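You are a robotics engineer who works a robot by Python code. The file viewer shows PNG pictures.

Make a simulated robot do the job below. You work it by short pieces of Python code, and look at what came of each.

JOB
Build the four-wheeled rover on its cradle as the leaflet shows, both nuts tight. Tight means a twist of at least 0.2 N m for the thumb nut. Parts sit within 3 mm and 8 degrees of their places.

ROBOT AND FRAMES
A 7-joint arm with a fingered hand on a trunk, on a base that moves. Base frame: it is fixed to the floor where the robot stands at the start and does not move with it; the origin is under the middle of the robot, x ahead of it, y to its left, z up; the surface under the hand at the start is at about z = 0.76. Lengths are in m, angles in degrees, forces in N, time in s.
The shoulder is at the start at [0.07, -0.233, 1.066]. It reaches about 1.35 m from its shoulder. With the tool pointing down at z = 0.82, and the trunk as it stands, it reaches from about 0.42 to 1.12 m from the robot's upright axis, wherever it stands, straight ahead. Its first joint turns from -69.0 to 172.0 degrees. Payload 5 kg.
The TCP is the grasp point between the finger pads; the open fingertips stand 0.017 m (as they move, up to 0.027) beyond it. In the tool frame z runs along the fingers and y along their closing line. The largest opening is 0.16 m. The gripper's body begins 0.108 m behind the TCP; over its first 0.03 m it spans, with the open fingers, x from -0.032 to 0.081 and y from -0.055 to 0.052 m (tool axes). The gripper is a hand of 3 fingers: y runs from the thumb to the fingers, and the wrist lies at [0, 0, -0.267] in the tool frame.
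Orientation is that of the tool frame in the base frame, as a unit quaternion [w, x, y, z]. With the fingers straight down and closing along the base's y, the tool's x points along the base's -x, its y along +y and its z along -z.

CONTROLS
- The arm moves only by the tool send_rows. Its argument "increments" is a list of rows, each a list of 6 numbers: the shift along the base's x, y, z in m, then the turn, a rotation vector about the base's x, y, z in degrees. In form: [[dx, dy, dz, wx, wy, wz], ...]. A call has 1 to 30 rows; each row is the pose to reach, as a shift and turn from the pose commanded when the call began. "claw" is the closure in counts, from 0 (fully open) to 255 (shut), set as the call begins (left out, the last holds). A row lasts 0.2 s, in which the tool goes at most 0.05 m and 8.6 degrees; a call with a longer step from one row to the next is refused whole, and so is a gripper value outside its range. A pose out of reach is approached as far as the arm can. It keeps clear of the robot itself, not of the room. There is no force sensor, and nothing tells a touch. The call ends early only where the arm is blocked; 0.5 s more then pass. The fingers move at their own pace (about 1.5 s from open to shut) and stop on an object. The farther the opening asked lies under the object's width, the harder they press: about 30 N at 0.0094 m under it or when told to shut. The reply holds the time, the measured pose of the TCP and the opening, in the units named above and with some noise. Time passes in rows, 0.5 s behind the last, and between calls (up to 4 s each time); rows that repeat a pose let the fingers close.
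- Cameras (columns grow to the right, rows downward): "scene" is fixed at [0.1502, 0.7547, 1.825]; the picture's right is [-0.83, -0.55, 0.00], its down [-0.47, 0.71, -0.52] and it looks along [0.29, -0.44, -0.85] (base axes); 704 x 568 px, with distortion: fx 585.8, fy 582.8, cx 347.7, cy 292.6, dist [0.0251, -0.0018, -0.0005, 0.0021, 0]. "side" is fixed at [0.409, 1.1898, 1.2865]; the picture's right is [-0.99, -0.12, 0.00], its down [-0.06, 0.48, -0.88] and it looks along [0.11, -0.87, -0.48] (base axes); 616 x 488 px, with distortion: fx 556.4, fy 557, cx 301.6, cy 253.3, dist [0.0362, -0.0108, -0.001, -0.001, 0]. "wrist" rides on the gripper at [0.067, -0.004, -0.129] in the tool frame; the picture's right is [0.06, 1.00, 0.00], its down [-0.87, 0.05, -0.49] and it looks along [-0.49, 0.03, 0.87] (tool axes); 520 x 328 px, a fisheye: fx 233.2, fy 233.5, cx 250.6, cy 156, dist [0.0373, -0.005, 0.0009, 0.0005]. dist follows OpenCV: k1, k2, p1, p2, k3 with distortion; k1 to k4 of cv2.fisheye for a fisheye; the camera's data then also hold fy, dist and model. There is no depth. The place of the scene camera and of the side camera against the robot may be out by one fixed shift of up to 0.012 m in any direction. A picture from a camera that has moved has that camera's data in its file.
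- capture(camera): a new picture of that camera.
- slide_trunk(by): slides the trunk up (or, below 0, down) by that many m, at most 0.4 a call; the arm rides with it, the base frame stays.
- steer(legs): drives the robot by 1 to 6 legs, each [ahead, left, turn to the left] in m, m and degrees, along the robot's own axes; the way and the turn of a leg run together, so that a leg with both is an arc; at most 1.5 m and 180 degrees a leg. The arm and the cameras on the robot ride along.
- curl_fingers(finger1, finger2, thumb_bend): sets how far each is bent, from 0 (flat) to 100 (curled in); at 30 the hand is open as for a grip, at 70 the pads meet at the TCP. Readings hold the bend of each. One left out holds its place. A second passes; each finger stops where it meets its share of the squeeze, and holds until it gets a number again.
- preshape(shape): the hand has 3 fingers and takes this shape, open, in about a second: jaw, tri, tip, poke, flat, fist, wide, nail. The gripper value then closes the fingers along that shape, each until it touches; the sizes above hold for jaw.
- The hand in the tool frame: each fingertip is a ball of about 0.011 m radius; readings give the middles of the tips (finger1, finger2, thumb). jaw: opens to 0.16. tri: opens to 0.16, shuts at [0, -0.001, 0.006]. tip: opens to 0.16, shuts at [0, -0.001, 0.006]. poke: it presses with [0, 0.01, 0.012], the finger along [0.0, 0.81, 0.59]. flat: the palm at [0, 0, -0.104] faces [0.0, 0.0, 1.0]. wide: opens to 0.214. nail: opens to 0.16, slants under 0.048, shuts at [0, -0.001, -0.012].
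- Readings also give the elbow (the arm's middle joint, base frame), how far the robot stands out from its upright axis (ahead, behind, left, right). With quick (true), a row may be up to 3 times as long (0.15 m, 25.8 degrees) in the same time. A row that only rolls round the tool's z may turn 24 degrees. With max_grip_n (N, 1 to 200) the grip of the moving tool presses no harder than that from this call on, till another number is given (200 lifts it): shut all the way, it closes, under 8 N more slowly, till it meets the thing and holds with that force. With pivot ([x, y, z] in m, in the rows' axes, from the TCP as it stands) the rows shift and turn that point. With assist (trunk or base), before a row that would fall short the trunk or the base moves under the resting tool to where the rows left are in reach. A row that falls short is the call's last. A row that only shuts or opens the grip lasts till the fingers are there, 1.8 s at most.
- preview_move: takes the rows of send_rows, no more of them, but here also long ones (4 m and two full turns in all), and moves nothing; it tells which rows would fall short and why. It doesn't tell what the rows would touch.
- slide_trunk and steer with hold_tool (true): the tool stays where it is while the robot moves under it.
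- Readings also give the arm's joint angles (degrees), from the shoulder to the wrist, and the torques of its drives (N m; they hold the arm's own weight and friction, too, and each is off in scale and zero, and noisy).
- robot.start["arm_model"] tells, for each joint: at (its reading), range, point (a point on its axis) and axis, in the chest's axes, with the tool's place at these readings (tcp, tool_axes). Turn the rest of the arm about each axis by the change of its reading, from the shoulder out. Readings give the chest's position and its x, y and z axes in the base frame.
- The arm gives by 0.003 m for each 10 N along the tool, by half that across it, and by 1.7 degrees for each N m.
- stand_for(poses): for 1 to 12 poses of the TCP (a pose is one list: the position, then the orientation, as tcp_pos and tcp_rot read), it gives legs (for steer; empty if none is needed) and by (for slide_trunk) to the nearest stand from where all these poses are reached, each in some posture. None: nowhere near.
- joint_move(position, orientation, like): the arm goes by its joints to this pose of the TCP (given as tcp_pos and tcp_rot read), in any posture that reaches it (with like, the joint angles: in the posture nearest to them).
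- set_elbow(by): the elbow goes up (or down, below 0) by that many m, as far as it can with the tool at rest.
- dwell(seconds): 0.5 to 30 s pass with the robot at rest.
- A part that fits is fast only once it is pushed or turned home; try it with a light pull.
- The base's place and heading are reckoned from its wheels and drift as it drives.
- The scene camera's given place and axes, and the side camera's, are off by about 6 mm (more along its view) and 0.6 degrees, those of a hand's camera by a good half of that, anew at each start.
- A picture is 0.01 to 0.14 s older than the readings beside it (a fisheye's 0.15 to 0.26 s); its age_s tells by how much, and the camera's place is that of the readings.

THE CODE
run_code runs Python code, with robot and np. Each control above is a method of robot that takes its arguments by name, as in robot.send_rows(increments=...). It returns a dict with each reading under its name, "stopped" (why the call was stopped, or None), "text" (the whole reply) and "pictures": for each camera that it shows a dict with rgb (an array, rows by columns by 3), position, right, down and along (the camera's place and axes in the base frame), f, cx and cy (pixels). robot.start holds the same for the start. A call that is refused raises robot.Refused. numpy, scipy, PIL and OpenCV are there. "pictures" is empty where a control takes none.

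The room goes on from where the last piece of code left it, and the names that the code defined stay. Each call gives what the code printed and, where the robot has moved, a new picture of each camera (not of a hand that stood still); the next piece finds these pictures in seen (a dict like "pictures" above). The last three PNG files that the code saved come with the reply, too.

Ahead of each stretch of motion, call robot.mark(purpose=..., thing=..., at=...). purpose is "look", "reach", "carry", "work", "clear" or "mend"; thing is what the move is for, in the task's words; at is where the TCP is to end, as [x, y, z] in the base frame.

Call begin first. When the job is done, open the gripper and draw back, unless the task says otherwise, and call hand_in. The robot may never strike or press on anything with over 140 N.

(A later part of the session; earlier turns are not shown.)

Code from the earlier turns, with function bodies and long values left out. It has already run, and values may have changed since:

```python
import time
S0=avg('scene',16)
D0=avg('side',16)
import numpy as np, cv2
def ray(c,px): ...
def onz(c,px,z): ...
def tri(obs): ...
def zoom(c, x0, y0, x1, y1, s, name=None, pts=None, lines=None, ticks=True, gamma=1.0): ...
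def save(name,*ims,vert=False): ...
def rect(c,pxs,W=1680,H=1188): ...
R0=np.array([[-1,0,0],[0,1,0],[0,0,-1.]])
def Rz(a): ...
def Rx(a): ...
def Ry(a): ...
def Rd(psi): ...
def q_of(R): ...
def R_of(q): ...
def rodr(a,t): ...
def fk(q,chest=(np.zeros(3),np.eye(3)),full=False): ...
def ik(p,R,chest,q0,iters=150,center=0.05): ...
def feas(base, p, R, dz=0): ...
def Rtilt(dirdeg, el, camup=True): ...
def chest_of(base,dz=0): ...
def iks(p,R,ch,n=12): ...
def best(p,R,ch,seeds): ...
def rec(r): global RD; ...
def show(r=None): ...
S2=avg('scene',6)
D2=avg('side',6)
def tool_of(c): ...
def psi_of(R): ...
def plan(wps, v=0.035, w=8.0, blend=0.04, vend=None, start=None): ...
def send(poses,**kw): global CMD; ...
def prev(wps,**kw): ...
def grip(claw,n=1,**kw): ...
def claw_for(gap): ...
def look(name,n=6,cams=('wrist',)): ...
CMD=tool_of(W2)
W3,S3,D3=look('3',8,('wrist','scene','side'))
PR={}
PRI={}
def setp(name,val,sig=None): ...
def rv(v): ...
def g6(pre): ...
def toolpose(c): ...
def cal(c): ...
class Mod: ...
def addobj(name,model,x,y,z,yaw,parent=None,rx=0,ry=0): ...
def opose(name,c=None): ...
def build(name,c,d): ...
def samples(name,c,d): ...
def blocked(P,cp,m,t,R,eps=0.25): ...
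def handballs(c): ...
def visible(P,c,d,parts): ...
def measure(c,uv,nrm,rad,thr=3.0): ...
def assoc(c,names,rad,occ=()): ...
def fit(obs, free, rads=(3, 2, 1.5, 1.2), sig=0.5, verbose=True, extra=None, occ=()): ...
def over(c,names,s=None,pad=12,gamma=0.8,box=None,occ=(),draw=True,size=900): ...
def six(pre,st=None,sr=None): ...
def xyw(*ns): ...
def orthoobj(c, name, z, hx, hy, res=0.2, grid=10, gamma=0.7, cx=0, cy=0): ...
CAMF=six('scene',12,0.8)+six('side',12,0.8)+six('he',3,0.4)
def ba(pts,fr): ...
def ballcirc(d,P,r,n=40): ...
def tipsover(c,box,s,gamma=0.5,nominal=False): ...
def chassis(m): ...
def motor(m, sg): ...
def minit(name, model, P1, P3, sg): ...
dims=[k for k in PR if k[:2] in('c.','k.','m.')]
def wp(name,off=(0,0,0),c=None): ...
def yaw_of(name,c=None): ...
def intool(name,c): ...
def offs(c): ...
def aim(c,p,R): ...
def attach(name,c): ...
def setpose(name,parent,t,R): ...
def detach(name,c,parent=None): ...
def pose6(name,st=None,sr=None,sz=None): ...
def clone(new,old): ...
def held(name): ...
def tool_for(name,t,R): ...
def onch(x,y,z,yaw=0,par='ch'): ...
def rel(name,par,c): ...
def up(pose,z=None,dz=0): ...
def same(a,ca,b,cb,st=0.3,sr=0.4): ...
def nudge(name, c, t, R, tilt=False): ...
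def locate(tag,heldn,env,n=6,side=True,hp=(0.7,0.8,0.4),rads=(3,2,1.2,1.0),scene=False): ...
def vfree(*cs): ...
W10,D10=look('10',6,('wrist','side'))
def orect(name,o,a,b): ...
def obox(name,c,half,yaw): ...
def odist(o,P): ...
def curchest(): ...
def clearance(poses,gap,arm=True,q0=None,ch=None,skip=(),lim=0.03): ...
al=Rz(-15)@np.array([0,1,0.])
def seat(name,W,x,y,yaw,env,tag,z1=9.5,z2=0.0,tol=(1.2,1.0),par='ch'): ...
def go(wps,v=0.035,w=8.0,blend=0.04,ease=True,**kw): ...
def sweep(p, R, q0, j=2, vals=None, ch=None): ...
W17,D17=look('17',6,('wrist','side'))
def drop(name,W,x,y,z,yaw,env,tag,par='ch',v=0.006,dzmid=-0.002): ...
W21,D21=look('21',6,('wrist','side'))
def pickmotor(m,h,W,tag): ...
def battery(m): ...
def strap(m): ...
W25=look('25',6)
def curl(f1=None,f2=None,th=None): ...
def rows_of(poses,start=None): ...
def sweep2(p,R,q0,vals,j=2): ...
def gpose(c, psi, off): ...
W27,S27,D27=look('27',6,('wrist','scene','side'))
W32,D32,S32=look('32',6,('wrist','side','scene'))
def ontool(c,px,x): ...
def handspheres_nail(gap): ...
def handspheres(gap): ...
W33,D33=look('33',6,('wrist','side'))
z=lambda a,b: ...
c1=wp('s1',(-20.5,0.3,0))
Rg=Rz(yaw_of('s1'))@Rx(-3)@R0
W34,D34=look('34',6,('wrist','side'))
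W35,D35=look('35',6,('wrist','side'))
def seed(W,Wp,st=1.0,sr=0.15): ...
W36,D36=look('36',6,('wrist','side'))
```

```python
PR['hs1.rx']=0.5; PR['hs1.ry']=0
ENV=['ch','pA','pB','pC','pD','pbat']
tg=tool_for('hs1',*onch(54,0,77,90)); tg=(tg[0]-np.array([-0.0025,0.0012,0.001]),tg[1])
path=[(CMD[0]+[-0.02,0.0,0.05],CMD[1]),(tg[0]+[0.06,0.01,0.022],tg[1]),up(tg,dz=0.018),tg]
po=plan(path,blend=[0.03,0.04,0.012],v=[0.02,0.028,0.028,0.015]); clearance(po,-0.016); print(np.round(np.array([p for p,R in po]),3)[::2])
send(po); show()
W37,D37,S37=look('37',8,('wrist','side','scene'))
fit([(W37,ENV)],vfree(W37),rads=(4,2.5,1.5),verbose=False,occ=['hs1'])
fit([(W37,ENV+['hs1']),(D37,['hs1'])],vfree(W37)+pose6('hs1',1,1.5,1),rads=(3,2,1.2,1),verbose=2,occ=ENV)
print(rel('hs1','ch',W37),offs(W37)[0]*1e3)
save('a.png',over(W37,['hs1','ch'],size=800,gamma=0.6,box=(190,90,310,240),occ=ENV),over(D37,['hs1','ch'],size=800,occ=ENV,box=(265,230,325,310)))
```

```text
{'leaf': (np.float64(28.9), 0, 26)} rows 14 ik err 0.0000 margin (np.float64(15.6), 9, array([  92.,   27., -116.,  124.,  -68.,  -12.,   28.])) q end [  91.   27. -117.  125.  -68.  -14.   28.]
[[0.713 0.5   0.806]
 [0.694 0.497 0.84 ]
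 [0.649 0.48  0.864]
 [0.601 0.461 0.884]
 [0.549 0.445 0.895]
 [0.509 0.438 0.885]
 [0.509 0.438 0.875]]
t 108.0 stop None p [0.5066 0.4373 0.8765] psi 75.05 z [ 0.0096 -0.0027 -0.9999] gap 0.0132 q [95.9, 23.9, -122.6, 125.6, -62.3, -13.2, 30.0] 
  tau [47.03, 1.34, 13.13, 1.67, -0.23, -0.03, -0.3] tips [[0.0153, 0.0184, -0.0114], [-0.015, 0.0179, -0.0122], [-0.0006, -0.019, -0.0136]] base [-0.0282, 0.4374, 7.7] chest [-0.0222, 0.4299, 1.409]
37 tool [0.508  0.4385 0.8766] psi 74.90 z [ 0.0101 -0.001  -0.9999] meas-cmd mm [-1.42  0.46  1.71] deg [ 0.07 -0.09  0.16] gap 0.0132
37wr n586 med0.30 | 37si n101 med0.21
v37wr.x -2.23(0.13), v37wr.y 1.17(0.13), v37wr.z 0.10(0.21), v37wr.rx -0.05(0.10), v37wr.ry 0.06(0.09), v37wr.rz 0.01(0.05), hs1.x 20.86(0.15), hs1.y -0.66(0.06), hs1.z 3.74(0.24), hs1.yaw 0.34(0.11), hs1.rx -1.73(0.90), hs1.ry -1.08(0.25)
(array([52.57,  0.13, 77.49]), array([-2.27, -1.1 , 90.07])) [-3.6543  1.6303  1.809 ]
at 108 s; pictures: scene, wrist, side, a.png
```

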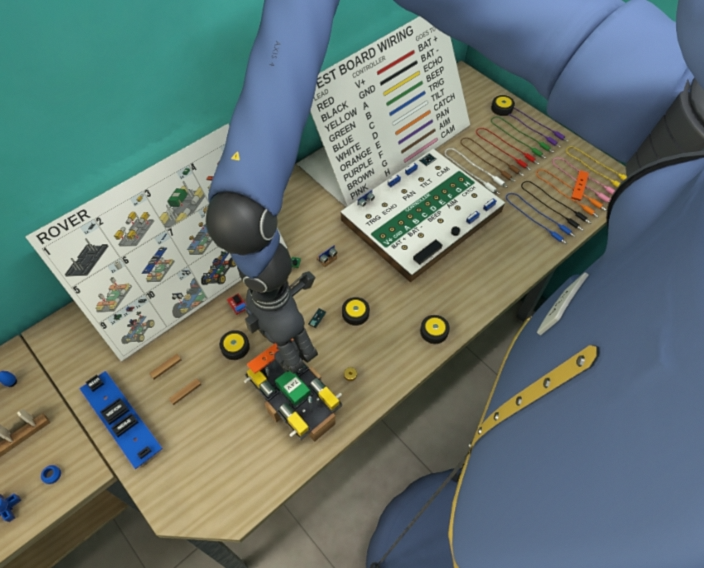

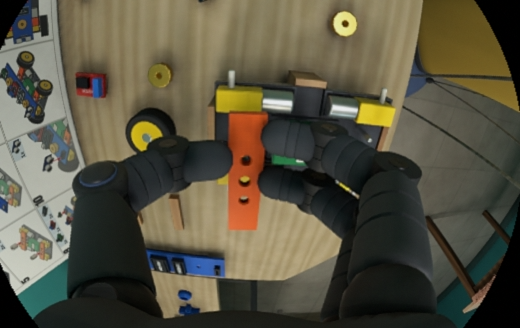

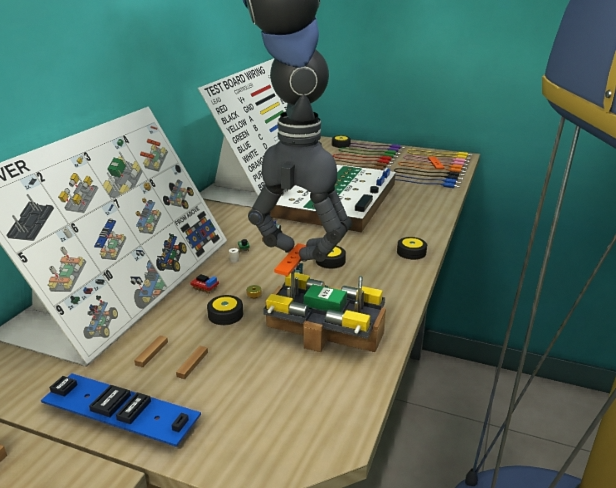

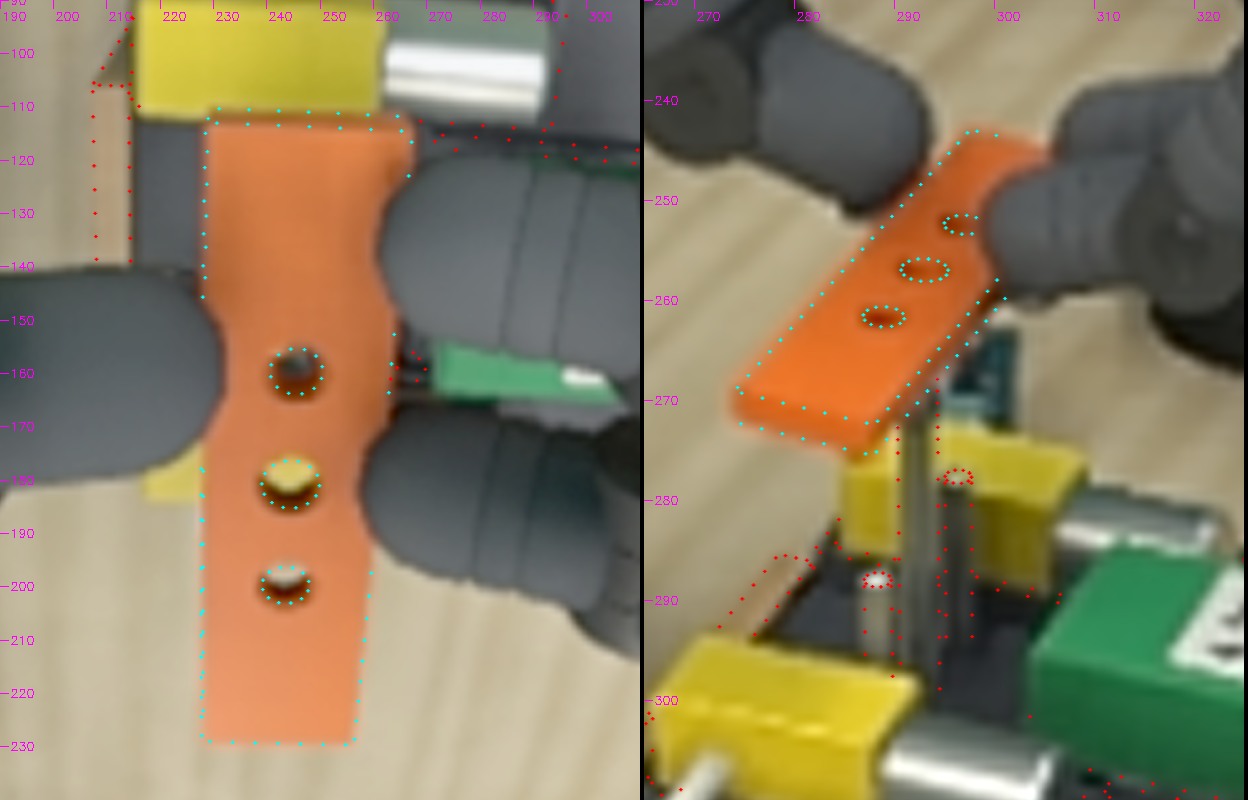

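```python
PM=['pA','pB','pC','pD']
GOBS=[(S0,['ch','mA','mB','mC']),(D0,['ch','mA','mB','mC']),(W3,['ch','mA','mB','mC']),(W10,['ch','pB','mA','mC']),(W17,['mA','mC']),(W21,['mA','ch','pD','pC']),(W25,['ch']+PM),(W32,['ch','pbat']+PM),(D32,['ch','pbat']+PM),(S32,['pbat']+PM),(W37,ENV+['hs1']),(D37,['hs1','ch','pbat']+PM),(W33,['s1','r1','ch','pC']),(D2,['s1','r1','bat']),(S2,['s1','r1','bat']),(W27,['bat'])]
Wv=[W3,W10,W17,W21,W25,W32,W37,W33,W27]
for k in pose6('hs1')+pose6('s1')+pose6('bat'): PRI.pop(k,None)
for n in PM+['pbat']:
    pose6(n,2,2)
    for a in('rx','ry'): PRI[n+'.'+a]=(0,0.2)
for n in('s1','bat'):
    for a in('rx','ry'): PRI[n+'.'+a]=(0,0.2)
t=time.time(); PRold=dict(PR)
fit(GOBS,xyw('ch','mA','mB','mC','r1')+['ch.z','tz']+dims+CAMF+vfree(*Wv)+pose6('hs1')+pose6('s1')+pose6('bat')+sum([pose6(n) for n in PM+['pbat']],[])+['s.x','s.y','s.t','s.r0','s.r1','s.p','b.x','b.y','b.h'],rads=(1.5,1.2,1.0));
print(time.time()-t,rel('hs1','ch',W37))
```

```text
0sc n1156 med0.23 | 0si n1139 med0.21 | 3wr n1121 med0.24 | 10wr n856 med0.27 | 17wr n162 med0.21 | 21wr n509 med0.27 | 25wr n798 med0.27 | 32wr n957 med0.31 | 32si n933 med0.23 | 32sc n377 med0.27 | 37wr n587 med0.23 | 37si n1009 med0.23 | 33wr n226 med0.17 | 2si n273 med0.15 | 2sc n284 med0.17 | 27wr n99 med0.19
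ch.x 462.24(0.44), ch.y 472.78(0.46), ch.yaw -14.78(0.11), mA.x 546.75(0.48), mA.y 591.74(0.49), mA.yaw 4.75(0.29), mB.x 440.15(0.57), mB.y 652.94(0.57), mB.yaw 172.81(0.47), mC.x 522.30(0.61), mC.y 729.55(0.67), mC.yaw -25.88(0.27), r1.x 712.59(0.67), r1.y 561.38(0.62), r1.yaw 75.57(0.29), ch.z 803.61(2.50), tz 760.73(2.51), c.hx 82.20(0.21), c.hy 49.25(0.13), c.t 2.52(0.06), c.h 6.81(0.31), c.pt 3.35(0.34), c.x0 14.99(0.10), c.y0 26.05(0.09), c.bx 30.05(0.14), c.by 18.68(0.10), c.sx 53.83(0.14), c.py 16.43(0.12), c.ph 32.07(0.48), c.sh 64.37(0.80), c.sr 3.06(0.04), c.pr 2.24(0.07), c.th 45.99(5.00), k.w 6.19(0.07), k.ex 83.38(0.20), k.ey 25.65(0.12), k.sx 13.80(0.08), k.sy 49.72(0.13), k.h 3.18(0.32), m.gl 36.31(0.11), m.cl 25.65(0.13), m.w 9.27(0.03), m.h 20.31(0.18), m.r 9.22(0.10), m.sx 10.51(0.10), m.sl 13.77(0.20), m.sr 2.34(0.07), scene.x -0.58(2.49), scene.y 11.41(2.05), scene.z -0.02(3.32), scene.rx -0.24(0.11), scene.ry 0.13(0.12), scene.rz 0.07(0.10), side.x 1.67(1.47), side.y 0.87(1.66), side.z 1.80(2.69), side.rx -0.13(0.06), side.ry -0.12(0.05), side.rz 0.00(0.10), he.x 1.27(0.57), he.y 2.39(0.55), he.z 0.21(2.42), he.rx 0.02(0.07), he.ry -0.17(0.07), he.rz 0.05(0.11), hs1.x 21.06(0.48), hs1.y -0.64(0.45), hs1.z 3.95(2.46), hs1.yaw 0.34(0.16), hs1.rx -3.56(1.03), hs1.ry -1.22(0.28), s1.x 722.19(0.67), s1.y 519.61(0.59), s1.z 765.52(2.51), s1.yaw 73.39(0.17), s1.rx 0.03(0.16), s1.ry 0.03(0.19), bat.x 303.97(1.23), bat.y -215.88(1.24), bat.z 782.86(2.58), bat.yaw 32.25(0.29), bat.rx -0.04(0.19), bat.ry 0.07(0.19), pA.x 47.79(0.18), pA.y 36.28(0.17), pA.z 1.18(0.39), pA.yaw -0.16(0.30), pA.rx -0.09(0.19), pA.ry -0.04(0.19), pB.x -47.01(0.15), pB.y -36.08(0.13), pB.z 1.45(0.37), pB.yaw -180.36(0.21), pB.rx -0.08(0.18), pB.ry 0.01(0.18), pC.x 47.93(0.16), pC.y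 -36.26(0.15), pC.z 1.44(0.37), pC.yaw -0.54(0.24), pC.rx -0.03(0.18), pC.ry -0.02(0.17), pD.x -47.28(0.16), pD.y 36.30(0.14), pD.z 1.46(0.37), pD.yaw -180.57(0.24), pD.rx -0.05(0.19), pD.ry -0.05(0.18), pbat.x 0.26(0.12), pbat.y -0.16(0.10), pbat.z 24.11(0.36), pbat.yaw 0.25(0.23), pbat.rx 0.04(0.19), pbat.ry 0.00(0.18), s.x 45.91(0.16), s.y 11.06(0.05), s.t 5.11(0.43), s.r0 3.70(0.09), s.r1 3.02(0.07), s.p 15.96(0.11), b.x 28.55(0.10), b.y 17.80(0.08), b.h 22.58(0.95)
94.03176021575928 (array([52.39,  0.08, 77.01]), array([-4.13, -1.3 , 90.13]))
at 108 s; pictures: none, as the robot has not moved
```

```python
SX=PR['c.sx']
PR['hs1.rx']=-3.0; PR['hs1.ry']=-0.9
go([nudge('hs1',W37,*onch(SX,0,72,90),tilt=True)],v=0.005); show()
def loc2(tag,h,Wp,env,hp=(0.7,1.5,0.6),scene=False,n=8):
    V=look(tag,n,('wrist','side')+(('scene',) if scene else ())); W=V[0]; seed(W,Wp)
    fit([(W,env)],vfree(W),rads=(3,1.5),verbose=False,occ=[h])
    fit([(W,env+[h])]+[(c,[h]) for c in V[1:]],vfree(W)+pose6(h,*hp),rads=(2.5,1.5,1.0),verbose=2,occ=env)
    print('rel',rel(h,'ch',W),'offs',np.round(offs(W)[0]*1e3,2)); return V
W38,D38=loc2('38','hs1',W37,ENV)
save('a.png',over(W38,['hs1','ch'],size=700,gamma=0.6,box=(210,140,280,215),occ=ENV),over(D38,['hs1','ch'],size=700,occ=ENV,box=(268,238,318,295)))
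```

```text
t 108.9 stop None p [0.509  0.4367 0.8721] psi 74.61 z [-0.0547 -0.004  -0.9985] gap 0.0132 q [95.3, 24.8, -122.2, 123.5, -61.7, -9.0, 27.6] 
  tau [47.26, 1.67, 13.23, 1.65, -0.22, -0.12, -0.26] tips [[0.0153, 0.0184, -0.0114], [-0.015, 0.0179, -0.0122], [-0.0006, -0.019, -0.0136]] base [-0.0282, 0.4374, 7.7] chest [-0.0221, 0.43, 1.409]
38 tool [0.5084 0.4378 0.8716] psi 74.58 z [-0.0532 -0.0028 -0.9986] meas-cmd mm [-2.17  0.2   1.3 ] deg [ 0.02 -0.16 -0.06] gap 0.0132
38wr n575 med0.26 | 38si n100 med0.15
v38wr.x 0.46(0.11), v38wr.y -0.25(0.12), v38wr.z 0.19(0.20), v38wr.rx 0.01(0.10), v38wr.ry -0.11(0.08), v38wr.rz -0.04(0.05), hs1.x 21.02(0.14), hs1.y -0.62(0.06), hs1.z 4.06(0.21), hs1.yaw 0.36(0.12), hs1.rx -3.14(0.83), hs1.ry -1.28(0.23)
rel (array([55.1 , -1.12, 71.84]), array([-0.34, -0.35, 89.7 ])) offs [-1.71 -0.05  1.49]
at 109 s; pictures: scene, wrist, side, a.png
```

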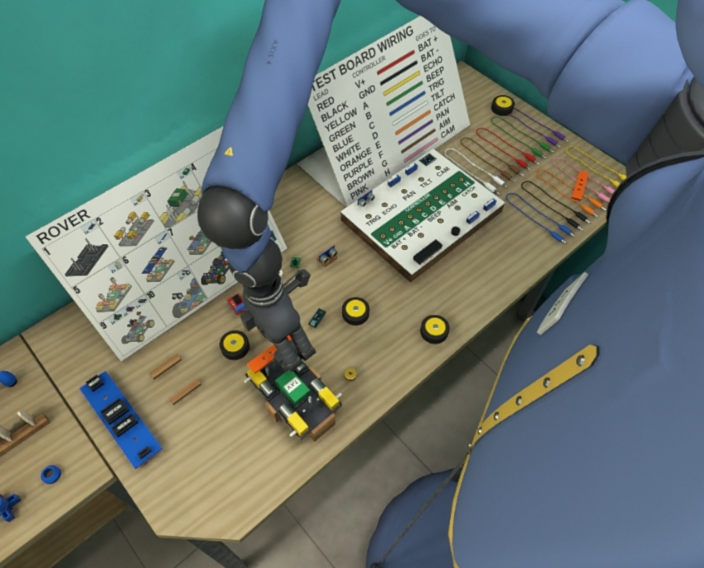

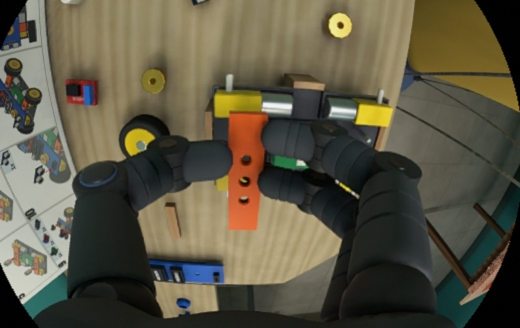

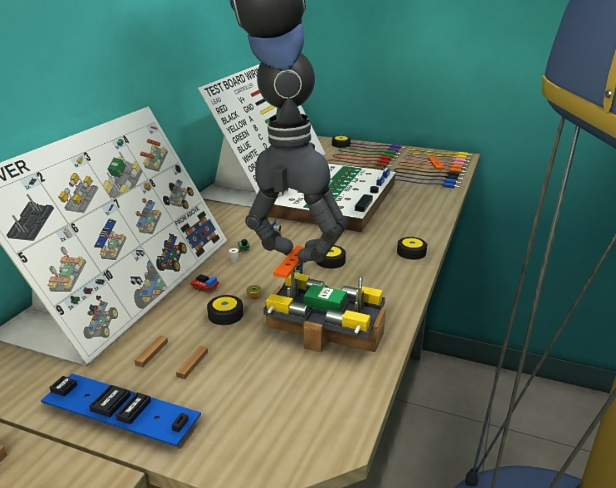

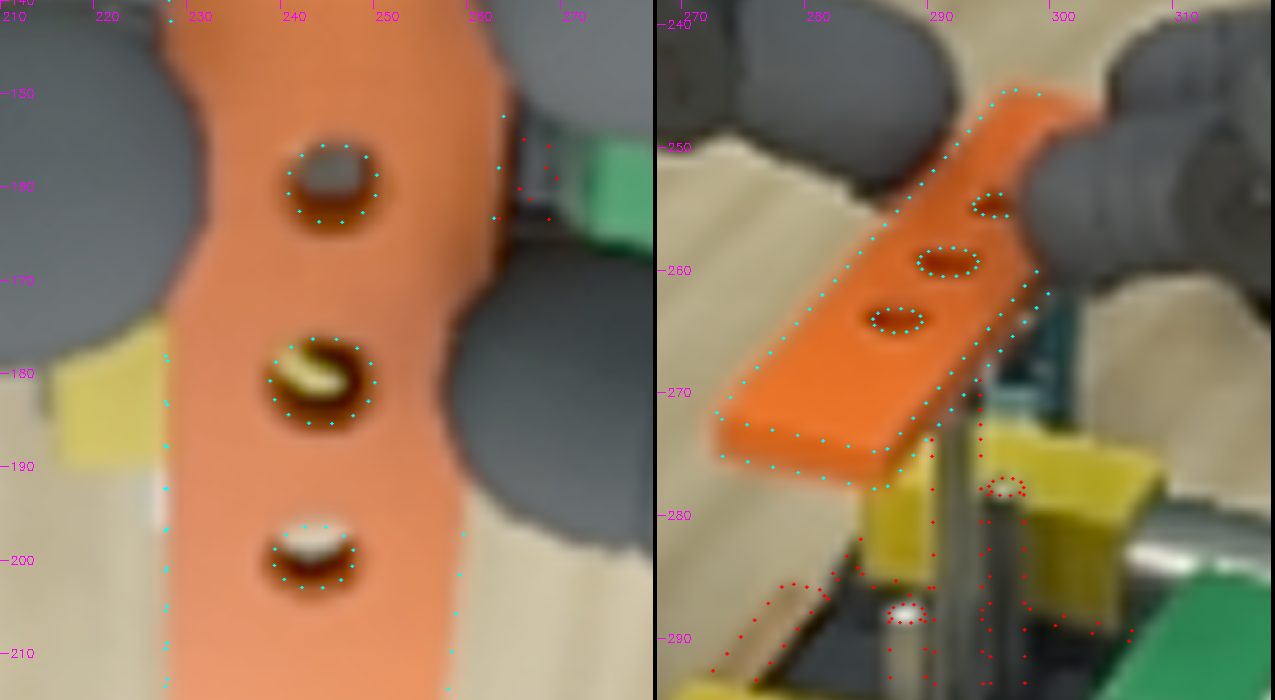

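```python
go([nudge('hs1',W38,*onch(SX,0,71.3,90))],v=0.005)
W39,D39=loc2('39','hs1',W38,ENV); print(RD['joint angles'])
save('a.png',over(W39,['hs1','ch'],size=500,gamma=0.6,box=(225,160,265,200),occ=ENV,draw=False))
```

```text
39 tool [0.5084 0.4393 0.8709] psi 75.05 z [-0.0555 -0.0023 -0.9985] meas-cmd mm [-1.26  0.29  1.18] deg [ 0.07 -0.03  0.11] gap 0.0132
39wr n582 med0.26 | 39si n97 med0.14
v39wr.x -0.25(0.11), v39wr.y -0.30(0.11), v39wr.z -0.19(0.19), v39wr.rx 0.03(0.10), v39wr.ry -0.09(0.08), v39wr.rz -0.01(0.05), hs1.x 21.00(0.14), hs1.y -0.63(0.06), hs1.z 4.04(0.21), hs1.yaw 0.35(0.12), hs1.rx -3.23(0.84), hs1.ry -1.31(0.23)
rel (array([53.95,  0.08, 70.79]), array([-0.27, -0.41, 90.18])) offs [-1.51 -0.    0.99]
[95.2, 24.7, -122.1, 123.4, -61.7, -9.0, 27.2]
at 110 s; pictures: scene, wrist, side, a.png
```

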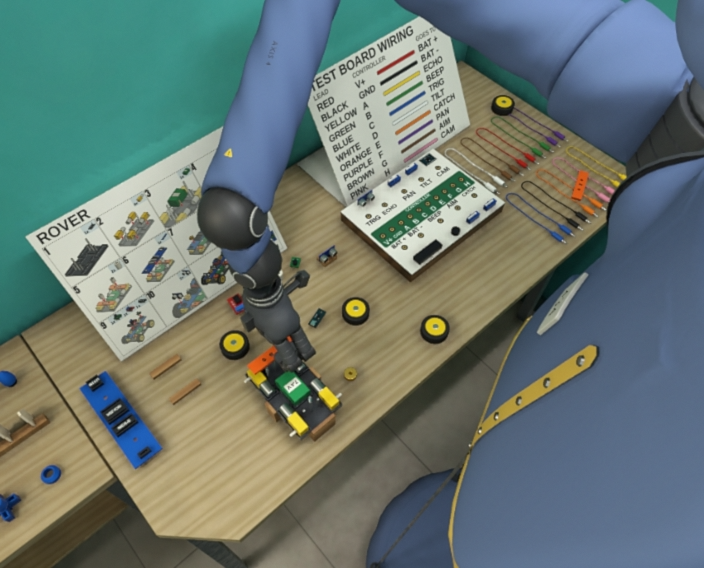

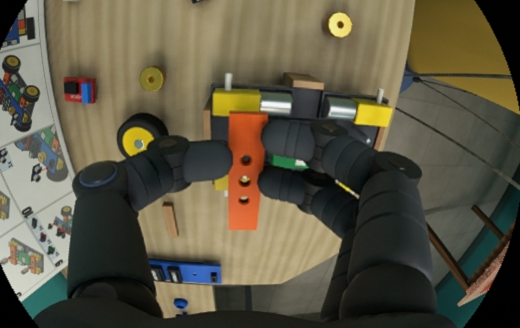

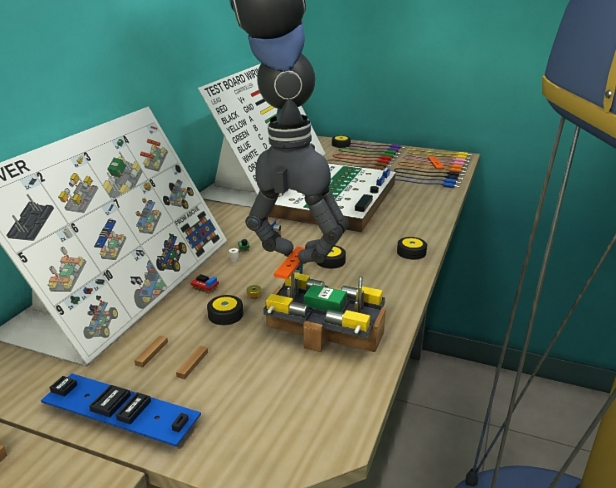

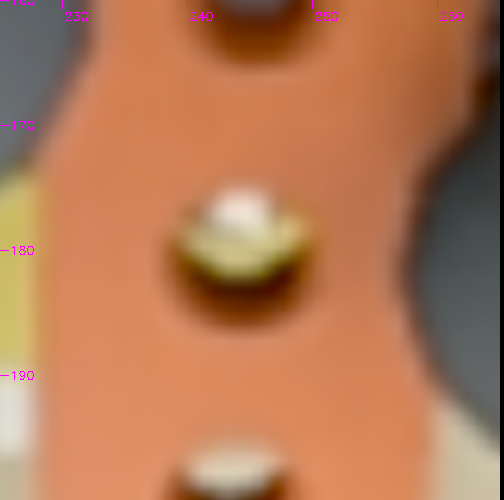

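```python
go([nudge('hs1',W39,*onch(SX,0,64,90))],v=0.004)
W40,D40=loc2('40','hs1',W39,ENV,hp=(1,2,1.5))
save('a.png',over(W40,['hs1','ch'],size=500,gamma=0.6,box=(220,155,270,205),occ=ENV,draw=False),over(D40,['hs1'],size=600,occ=ENV,box=(268,243,318,300)))
```

```text
40 tool [0.5086 0.439  0.8647] psi 74.62 z [-0.055  -0.0025 -0.9985] meas-cmd mm [-0.91  0.1   1.73] deg [ 0.03 -0.06 -0.14] gap 0.0133
40wr n554 med0.27 | 40si n97 med0.20
v40wr.x -0.56(0.11), v40wr.y 0.47(0.11), v40wr.z -0.02(0.19), v40wr.rx 0.01(0.10), v40wr.ry -0.09(0.08), v40wr.rz 0.30(0.05), hs1.x 21.02(0.15), hs1.y -0.80(0.06), hs1.z 4.13(0.24), hs1.yaw 0.54(0.14), hs1.rx -2.77(0.96), hs1.ry -1.65(0.28)
rel (array([53.87,  0.58, 64.79]), array([ 0.14, -0.72, 90.24])) offs [-1.47  0.57  1.71]
at 111 s; pictures: scene, wrist, side, a.png
```

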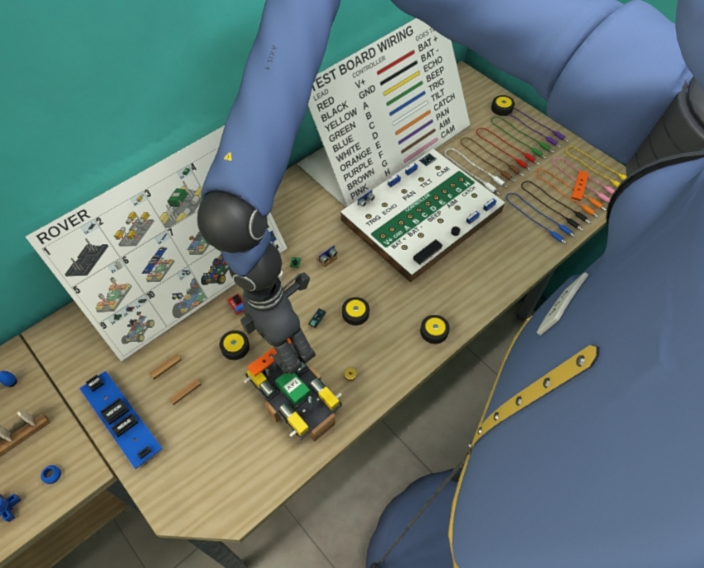

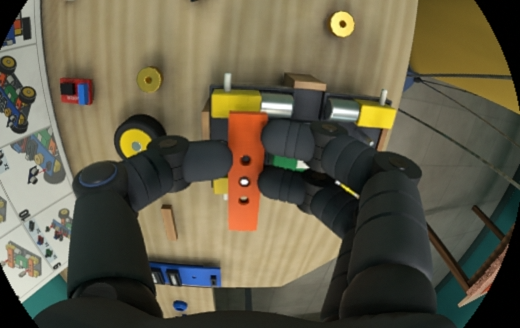

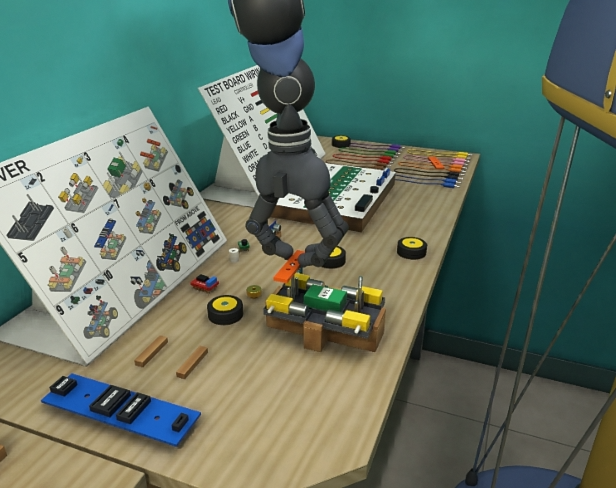

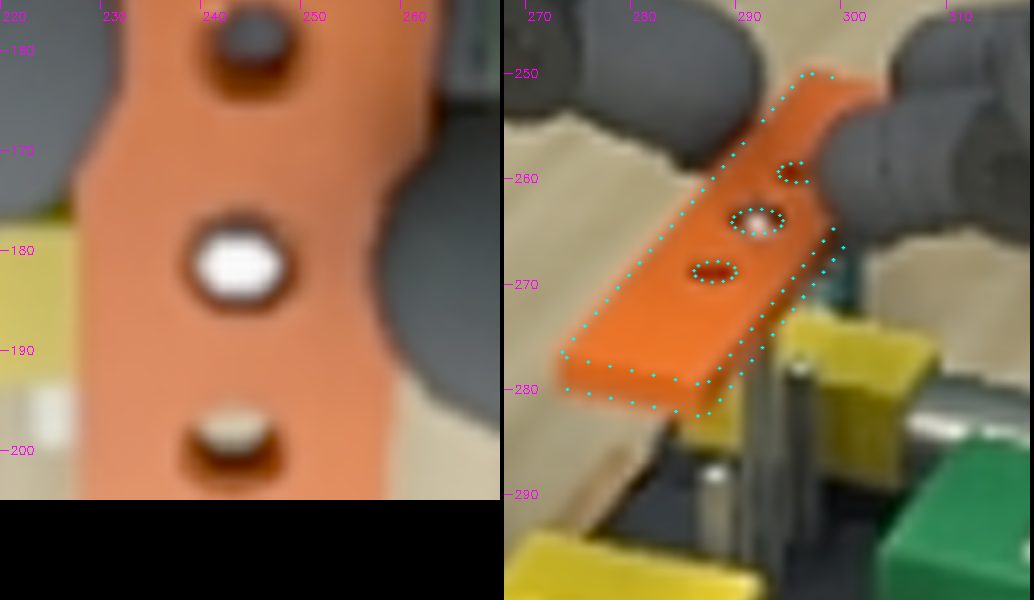

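```python
go([nudge('hs1',W40,*onch(SX,0.2,39.5,90))],v=0.008)
W41,D41=loc2('41','hs1',W40,ENV,hp=(1,2,1.5))
save('a.png',over(W41,['hs1','ch'],size=600,gamma=0.6,box=(205,140,285,230),occ=ENV,draw=False),over(D41,['hs1'],size=600,occ=ENV,box=(265,255,318,312)))
```

```text
41 tool [0.5086 0.4387 0.8375] psi 74.42 z [-0.0567 -0.0024 -0.9984] meas-cmd mm [-0.68  0.09 -0.19] deg [ 0.03  0.04 -0.09] gap 0.0133
41wr n538 med0.30 | 41si n81 med0.13
v41wr.x -0.94(0.05), v41wr.y 0.47(0.08), v41wr.z 1.89(0.16), v41wr.rx -0.04(0.10), v41wr.ry -0.09(0.06), v41wr.rz 0.10(0.04), hs1.x 21.21(0.15), hs1.y -0.94(0.06), hs1.z 4.02(0.22), hs1.yaw 0.36(0.13), hs1.rx -2.78(0.97), hs1.ry -2.12(0.26)
rel (array([53.88,  0.34, 39.34]), array([ 0.21, -1.1 , 89.66])) offs [-1.62  0.56  1.7 ]
at 112 s; pictures: scene, wrist, side, a.png
```

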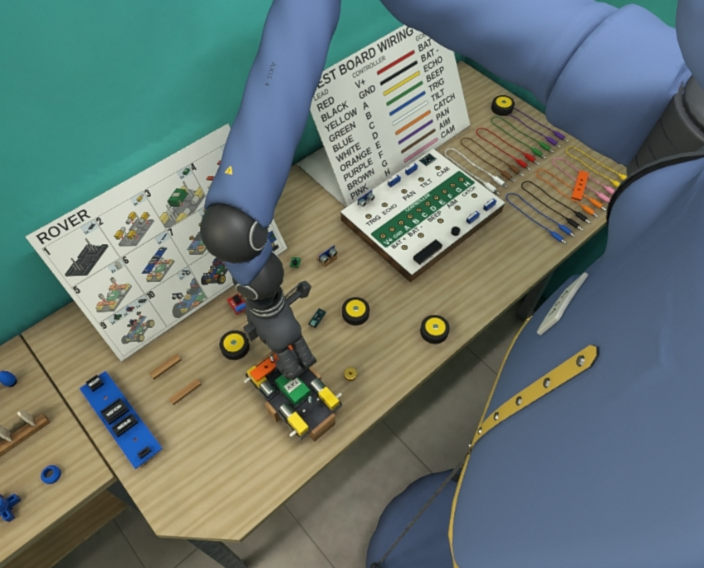

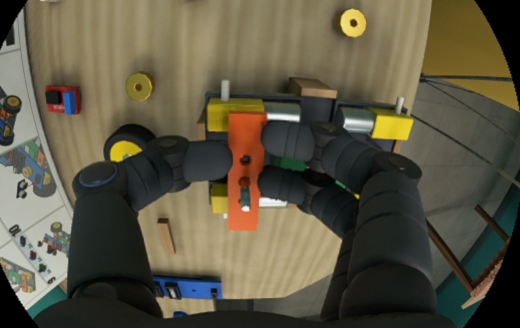

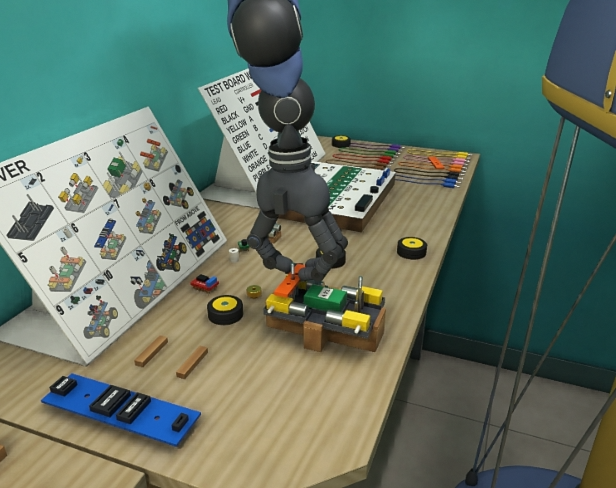

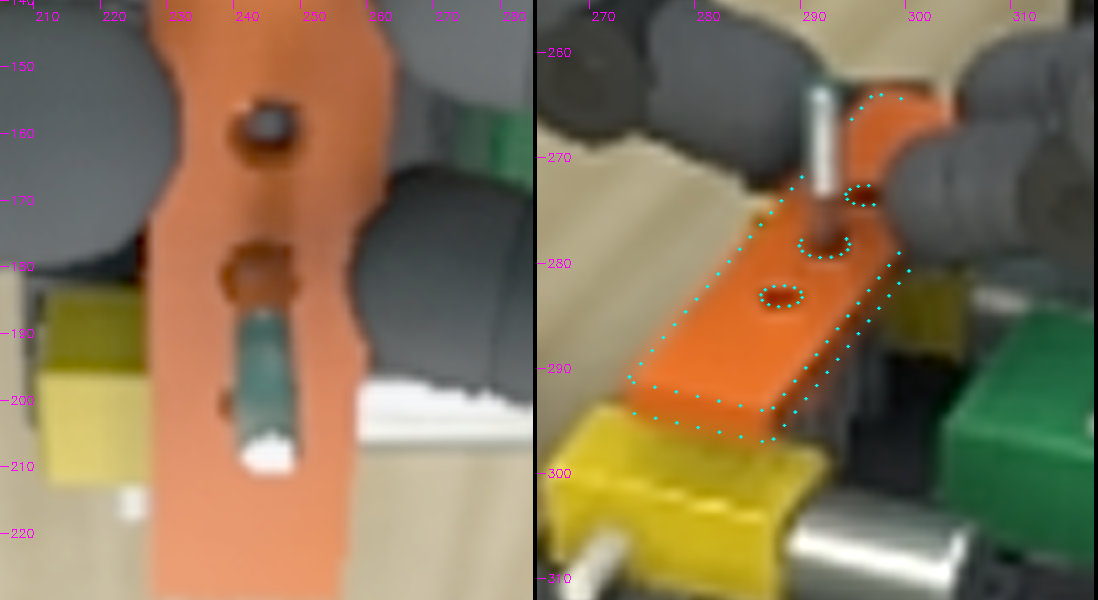

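```python
go([nudge('hs1',W41,*onch(SX,0.1,27.5,90))],v=0.005); show()
W42,D42=loc2('42','hs1',W41,ENV,hp=(1,2,1.5))
save('a.png',over(W42,['hs1','ch'],size=600,gamma=0.6,box=(205,140,285,230),occ=ENV,draw=False),over(D42,['hs1'],size=600,occ=ENV,box=(265,255,318,312)))
```

```text
t 113.1 stop None p [0.5067 0.438  0.8283] psi 74.61 z [-0.056  -0.0024 -0.9984] gap 0.0137 q [92.2, 24.0, -123.9, 120.9, -59.8, -11.5, 25.7] 
  tau [47.3, 1.77, 11.92, 2.36, -0.35, -0.08, -0.31] tips [[0.0156, 0.0174, -0.0107], [-0.0141, 0.0176, -0.0116], [-0.0006, -0.019, -0.0136]] base [-0.0282, 0.4374, 7.7] chest [-0.0227, 0.4303, 1.4035]
42 tool [0.5083 0.4384 0.8281] psi 74.52 z [-0.0557 -0.0037 -0.9984] meas-cmd mm [-0.97  0.01  2.27] deg [-0.04 -0.02 -0.33] gap 0.0137
42wr n532 med0.28 | 42si n81 med0.16
v42wr.x -1.12(0.05), v42wr.y 0.77(0.07), v42wr.z -0.64(0.14), v42wr.rx -0.08(0.09), v42wr.ry -0.07(0.06), v42wr.rz 0.08(0.04), hs1.x 20.77(0.15), hs1.y -0.87(0.06), hs1.z 4.71(0.23), hs1.yaw 0.19(0.13), hs1.rx -2.75(0.98), hs1.ry -1.08(0.26)
rel (array([53.38, -0.23, 28.1 ]), array([ 0.18,  0.03, 89.6 ])) offs [-2.09  0.77  1.63]
at 113 s; pictures: scene, wrist, side, a.png
```

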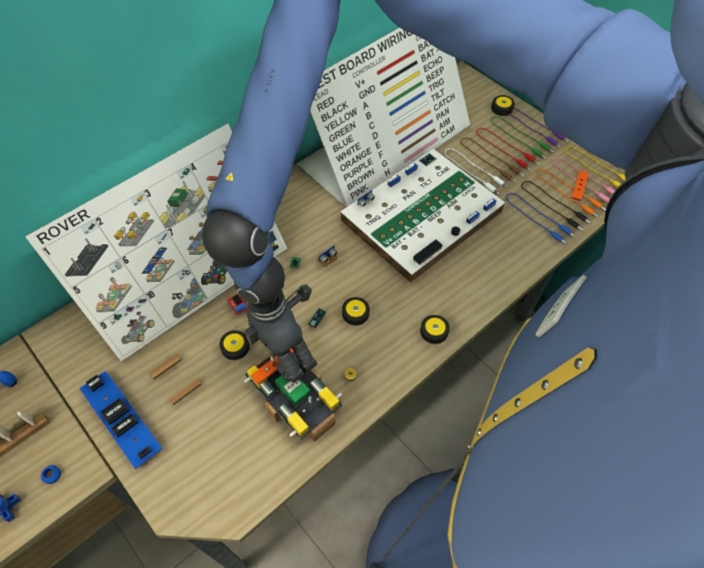

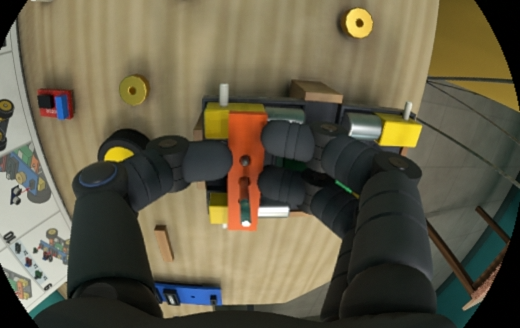

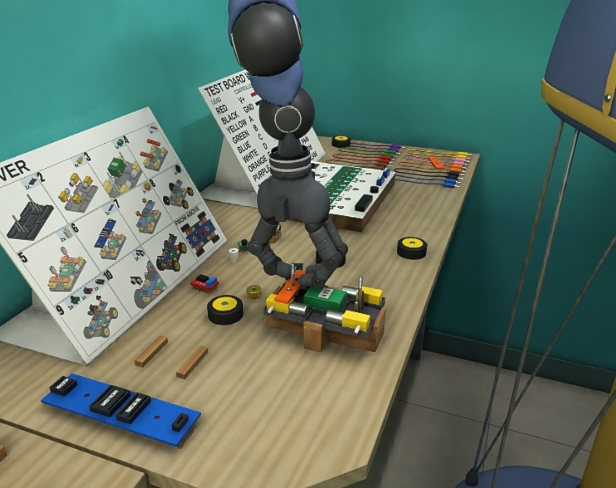

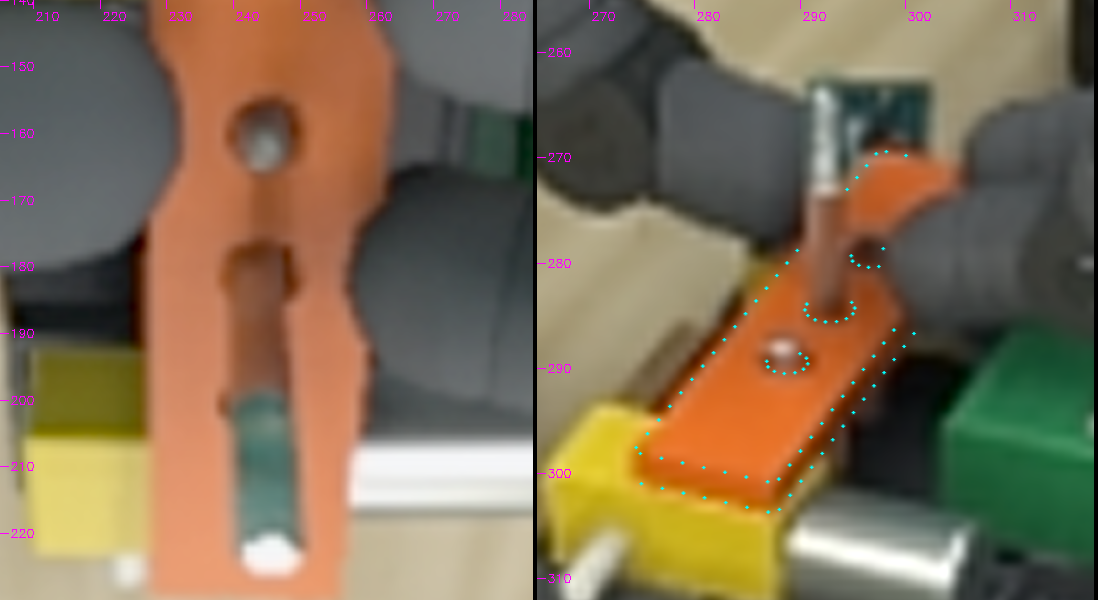

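```python
detach('hs1',W42,'ch'); clone('ps1','hs1'); PR['ps1.z']=26.9; PR['ps1.rx']=PR['ps1.ry']=0; PR['ps1.x']=SX; PR['ps1.y']=0; PR['ps1.yaw']=90
robot.mark(purpose='clear',thing='first strap',at=[float(CMD[0][0]),float(CMD[0][1]),0.89])
grip(claw_for(0.023),max_grip_n=10); show()
c2=wp('s2'); psi=yaw_of('s2'); hov=(np.array([c2[0],c2[1],0.792]),Rd(psi))
path=[up(CMD,0.895),([0.46,0.20,0.90],Rd(80)),([0.33,-0.15,0.885],Rd(92)),(hov[0]+[0.01,0.03,0.045],hov[1]),hov]
po=plan(path,blend=[0.015,0.15,0.1,0.03],v=[0.025,0.04,0.04,0.04,0.03]); clearance(po,-0.024)
print(prev(path,blend=[0.015,0.15,0.1,0.03]).split('\n')[0])
```

```text
t 114.2 stop None p [0.5076 0.4381 0.8261] psi 74.61 z [-0.056  -0.0024 -0.9984] gap 0.0228 q [92.2, 24.0, -123.9, 120.9, -59.7, -11.6, 25.6] 
  tau [48.05, 1.22, 13.52, 3.0, -0.16, 0.0, -0.31] tips [[0.0146, 0.0226, -0.0103], [-0.0152, 0.0221, -0.0123], [-0.0003, -0.0239, -0.012]] base [-0.0282, 0.4374, 7.7] chest [-0.0225, 0.4303, 1.4034]
{'wallR': (np.float64(25.7), 20, 65)} rows 29 ik err 0.0000 margin (np.float64(3.9), 11, array([  91.,   73., -118.,  140.,  -71.,  -20.,  -12.])) q end [  54.  114. -112.  111.  -34.   -4. -101.]
every row is in reach
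at 114 s; pictures: scene, wrist, side
```

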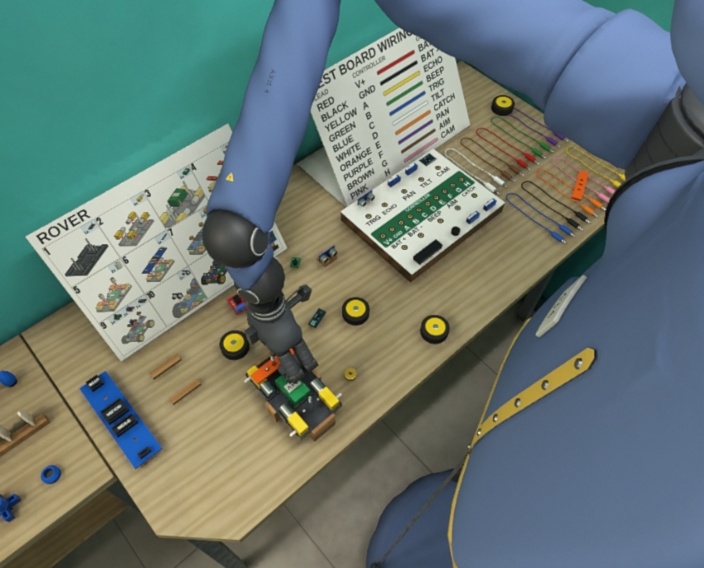

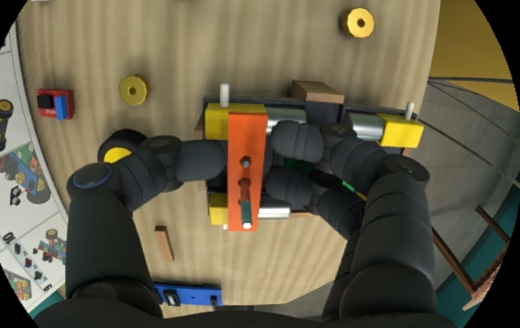

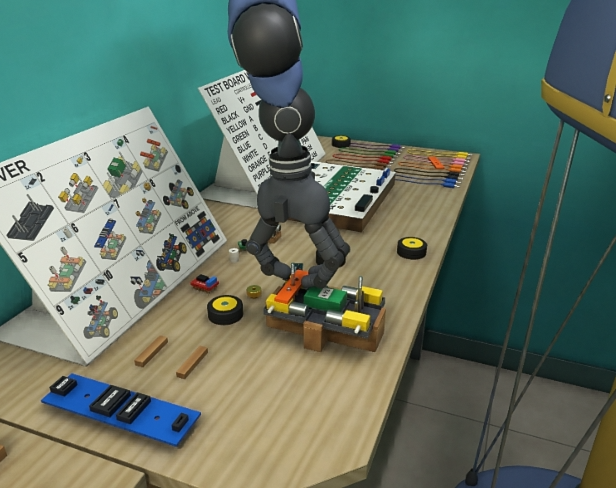

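```python
robot.mark(purpose='reach',thing='second strap',at=[float(c2[0]),float(c2[1]),0.761])
send(po); show(); print(RD['elbow'],np.array(RD['elbow'])@al)
W43,D43,S43=look('43',6,('wrist','side','scene'))
PR['s2.z']=PR['tz']+4.8; PR['s2.rx']=PR['s2.ry']=0
vfree(W43); fit([(W43,['s2'])],xyw('s2'),rads=(6,3,1.5));
fit([(W43,['s2'])],xyw('s2')+['s2.z'],rads=(1.5,1));
PR['ps1.z']=27; fit([(D43,['ps1']),(S43,['ps1'])],pose6('ps1',1,1),rads=(2,1),occ=ENV)
print(intool('s2',W43),offs(W43)[0]*1e3)
save('a.png',over(W43,['s2'],size=800,pad=60,gamma=0.7),over(D43,['ps1'],size=600,occ=ENV,pad=15))
```

```text
t 120.8 stop None p [ 0.214  -0.3443  0.794 ] psi 100.87 z [-0.0003  0.0028 -1.    ] gap 0.0233 q [96.1, 126.5, -124.3, 110.0, -63.0, -13.5, -111.5] 
  tau [-14.76, -3.68, 14.17, 2.06, -0.38, -0.12, -0.25] tips [[0.0148, 0.0222, -0.0121], [-0.0134, 0.0222, -0.0112], [-0.0003, -0.0239, -0.012]] base [-0.0282, 0.4374, 7.7] chest [-0.0286, 0.4253, 1.4065]
[-0.1652, -0.2963, 1.3541] -0.32896072858038733
43 tool [ 0.2138 -0.3435  0.793 ] psi 100.85 z [ 0.001  -0.0007 -1.    ] meas-cmd mm [-1.57  0.05  1.04] deg [-0.04 -0.06 -0.02] gap 0.0233
43wr n107 med0.19
s2.x 216.32(0.05), s2.y -345.09(0.08), s2.yaw 100.63(0.12)
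43wr n106 med0.18
s2.x 216.33(0.06), s2.y -345.11(0.15), s2.yaw 100.62(0.12), s2.z 765.59(0.36)
43si n112 med0.12 | 43sc n116 med0.31
ps1.x 53.99(0.23), ps1.y -0.12(0.35), ps1.z 28.06(0.34), ps1.yaw 90.02(0.36), ps1.rx -0.03(0.37), ps1.ry -0.09(0.82)
(array([ -2.0055,  -2.1617, -27.4508]), array([ 0.0483, -0.0491, -0.2263])) [-1.5688  0.0458  1.0383]
at 121 s; pictures: scene, wrist, side, a.png
```

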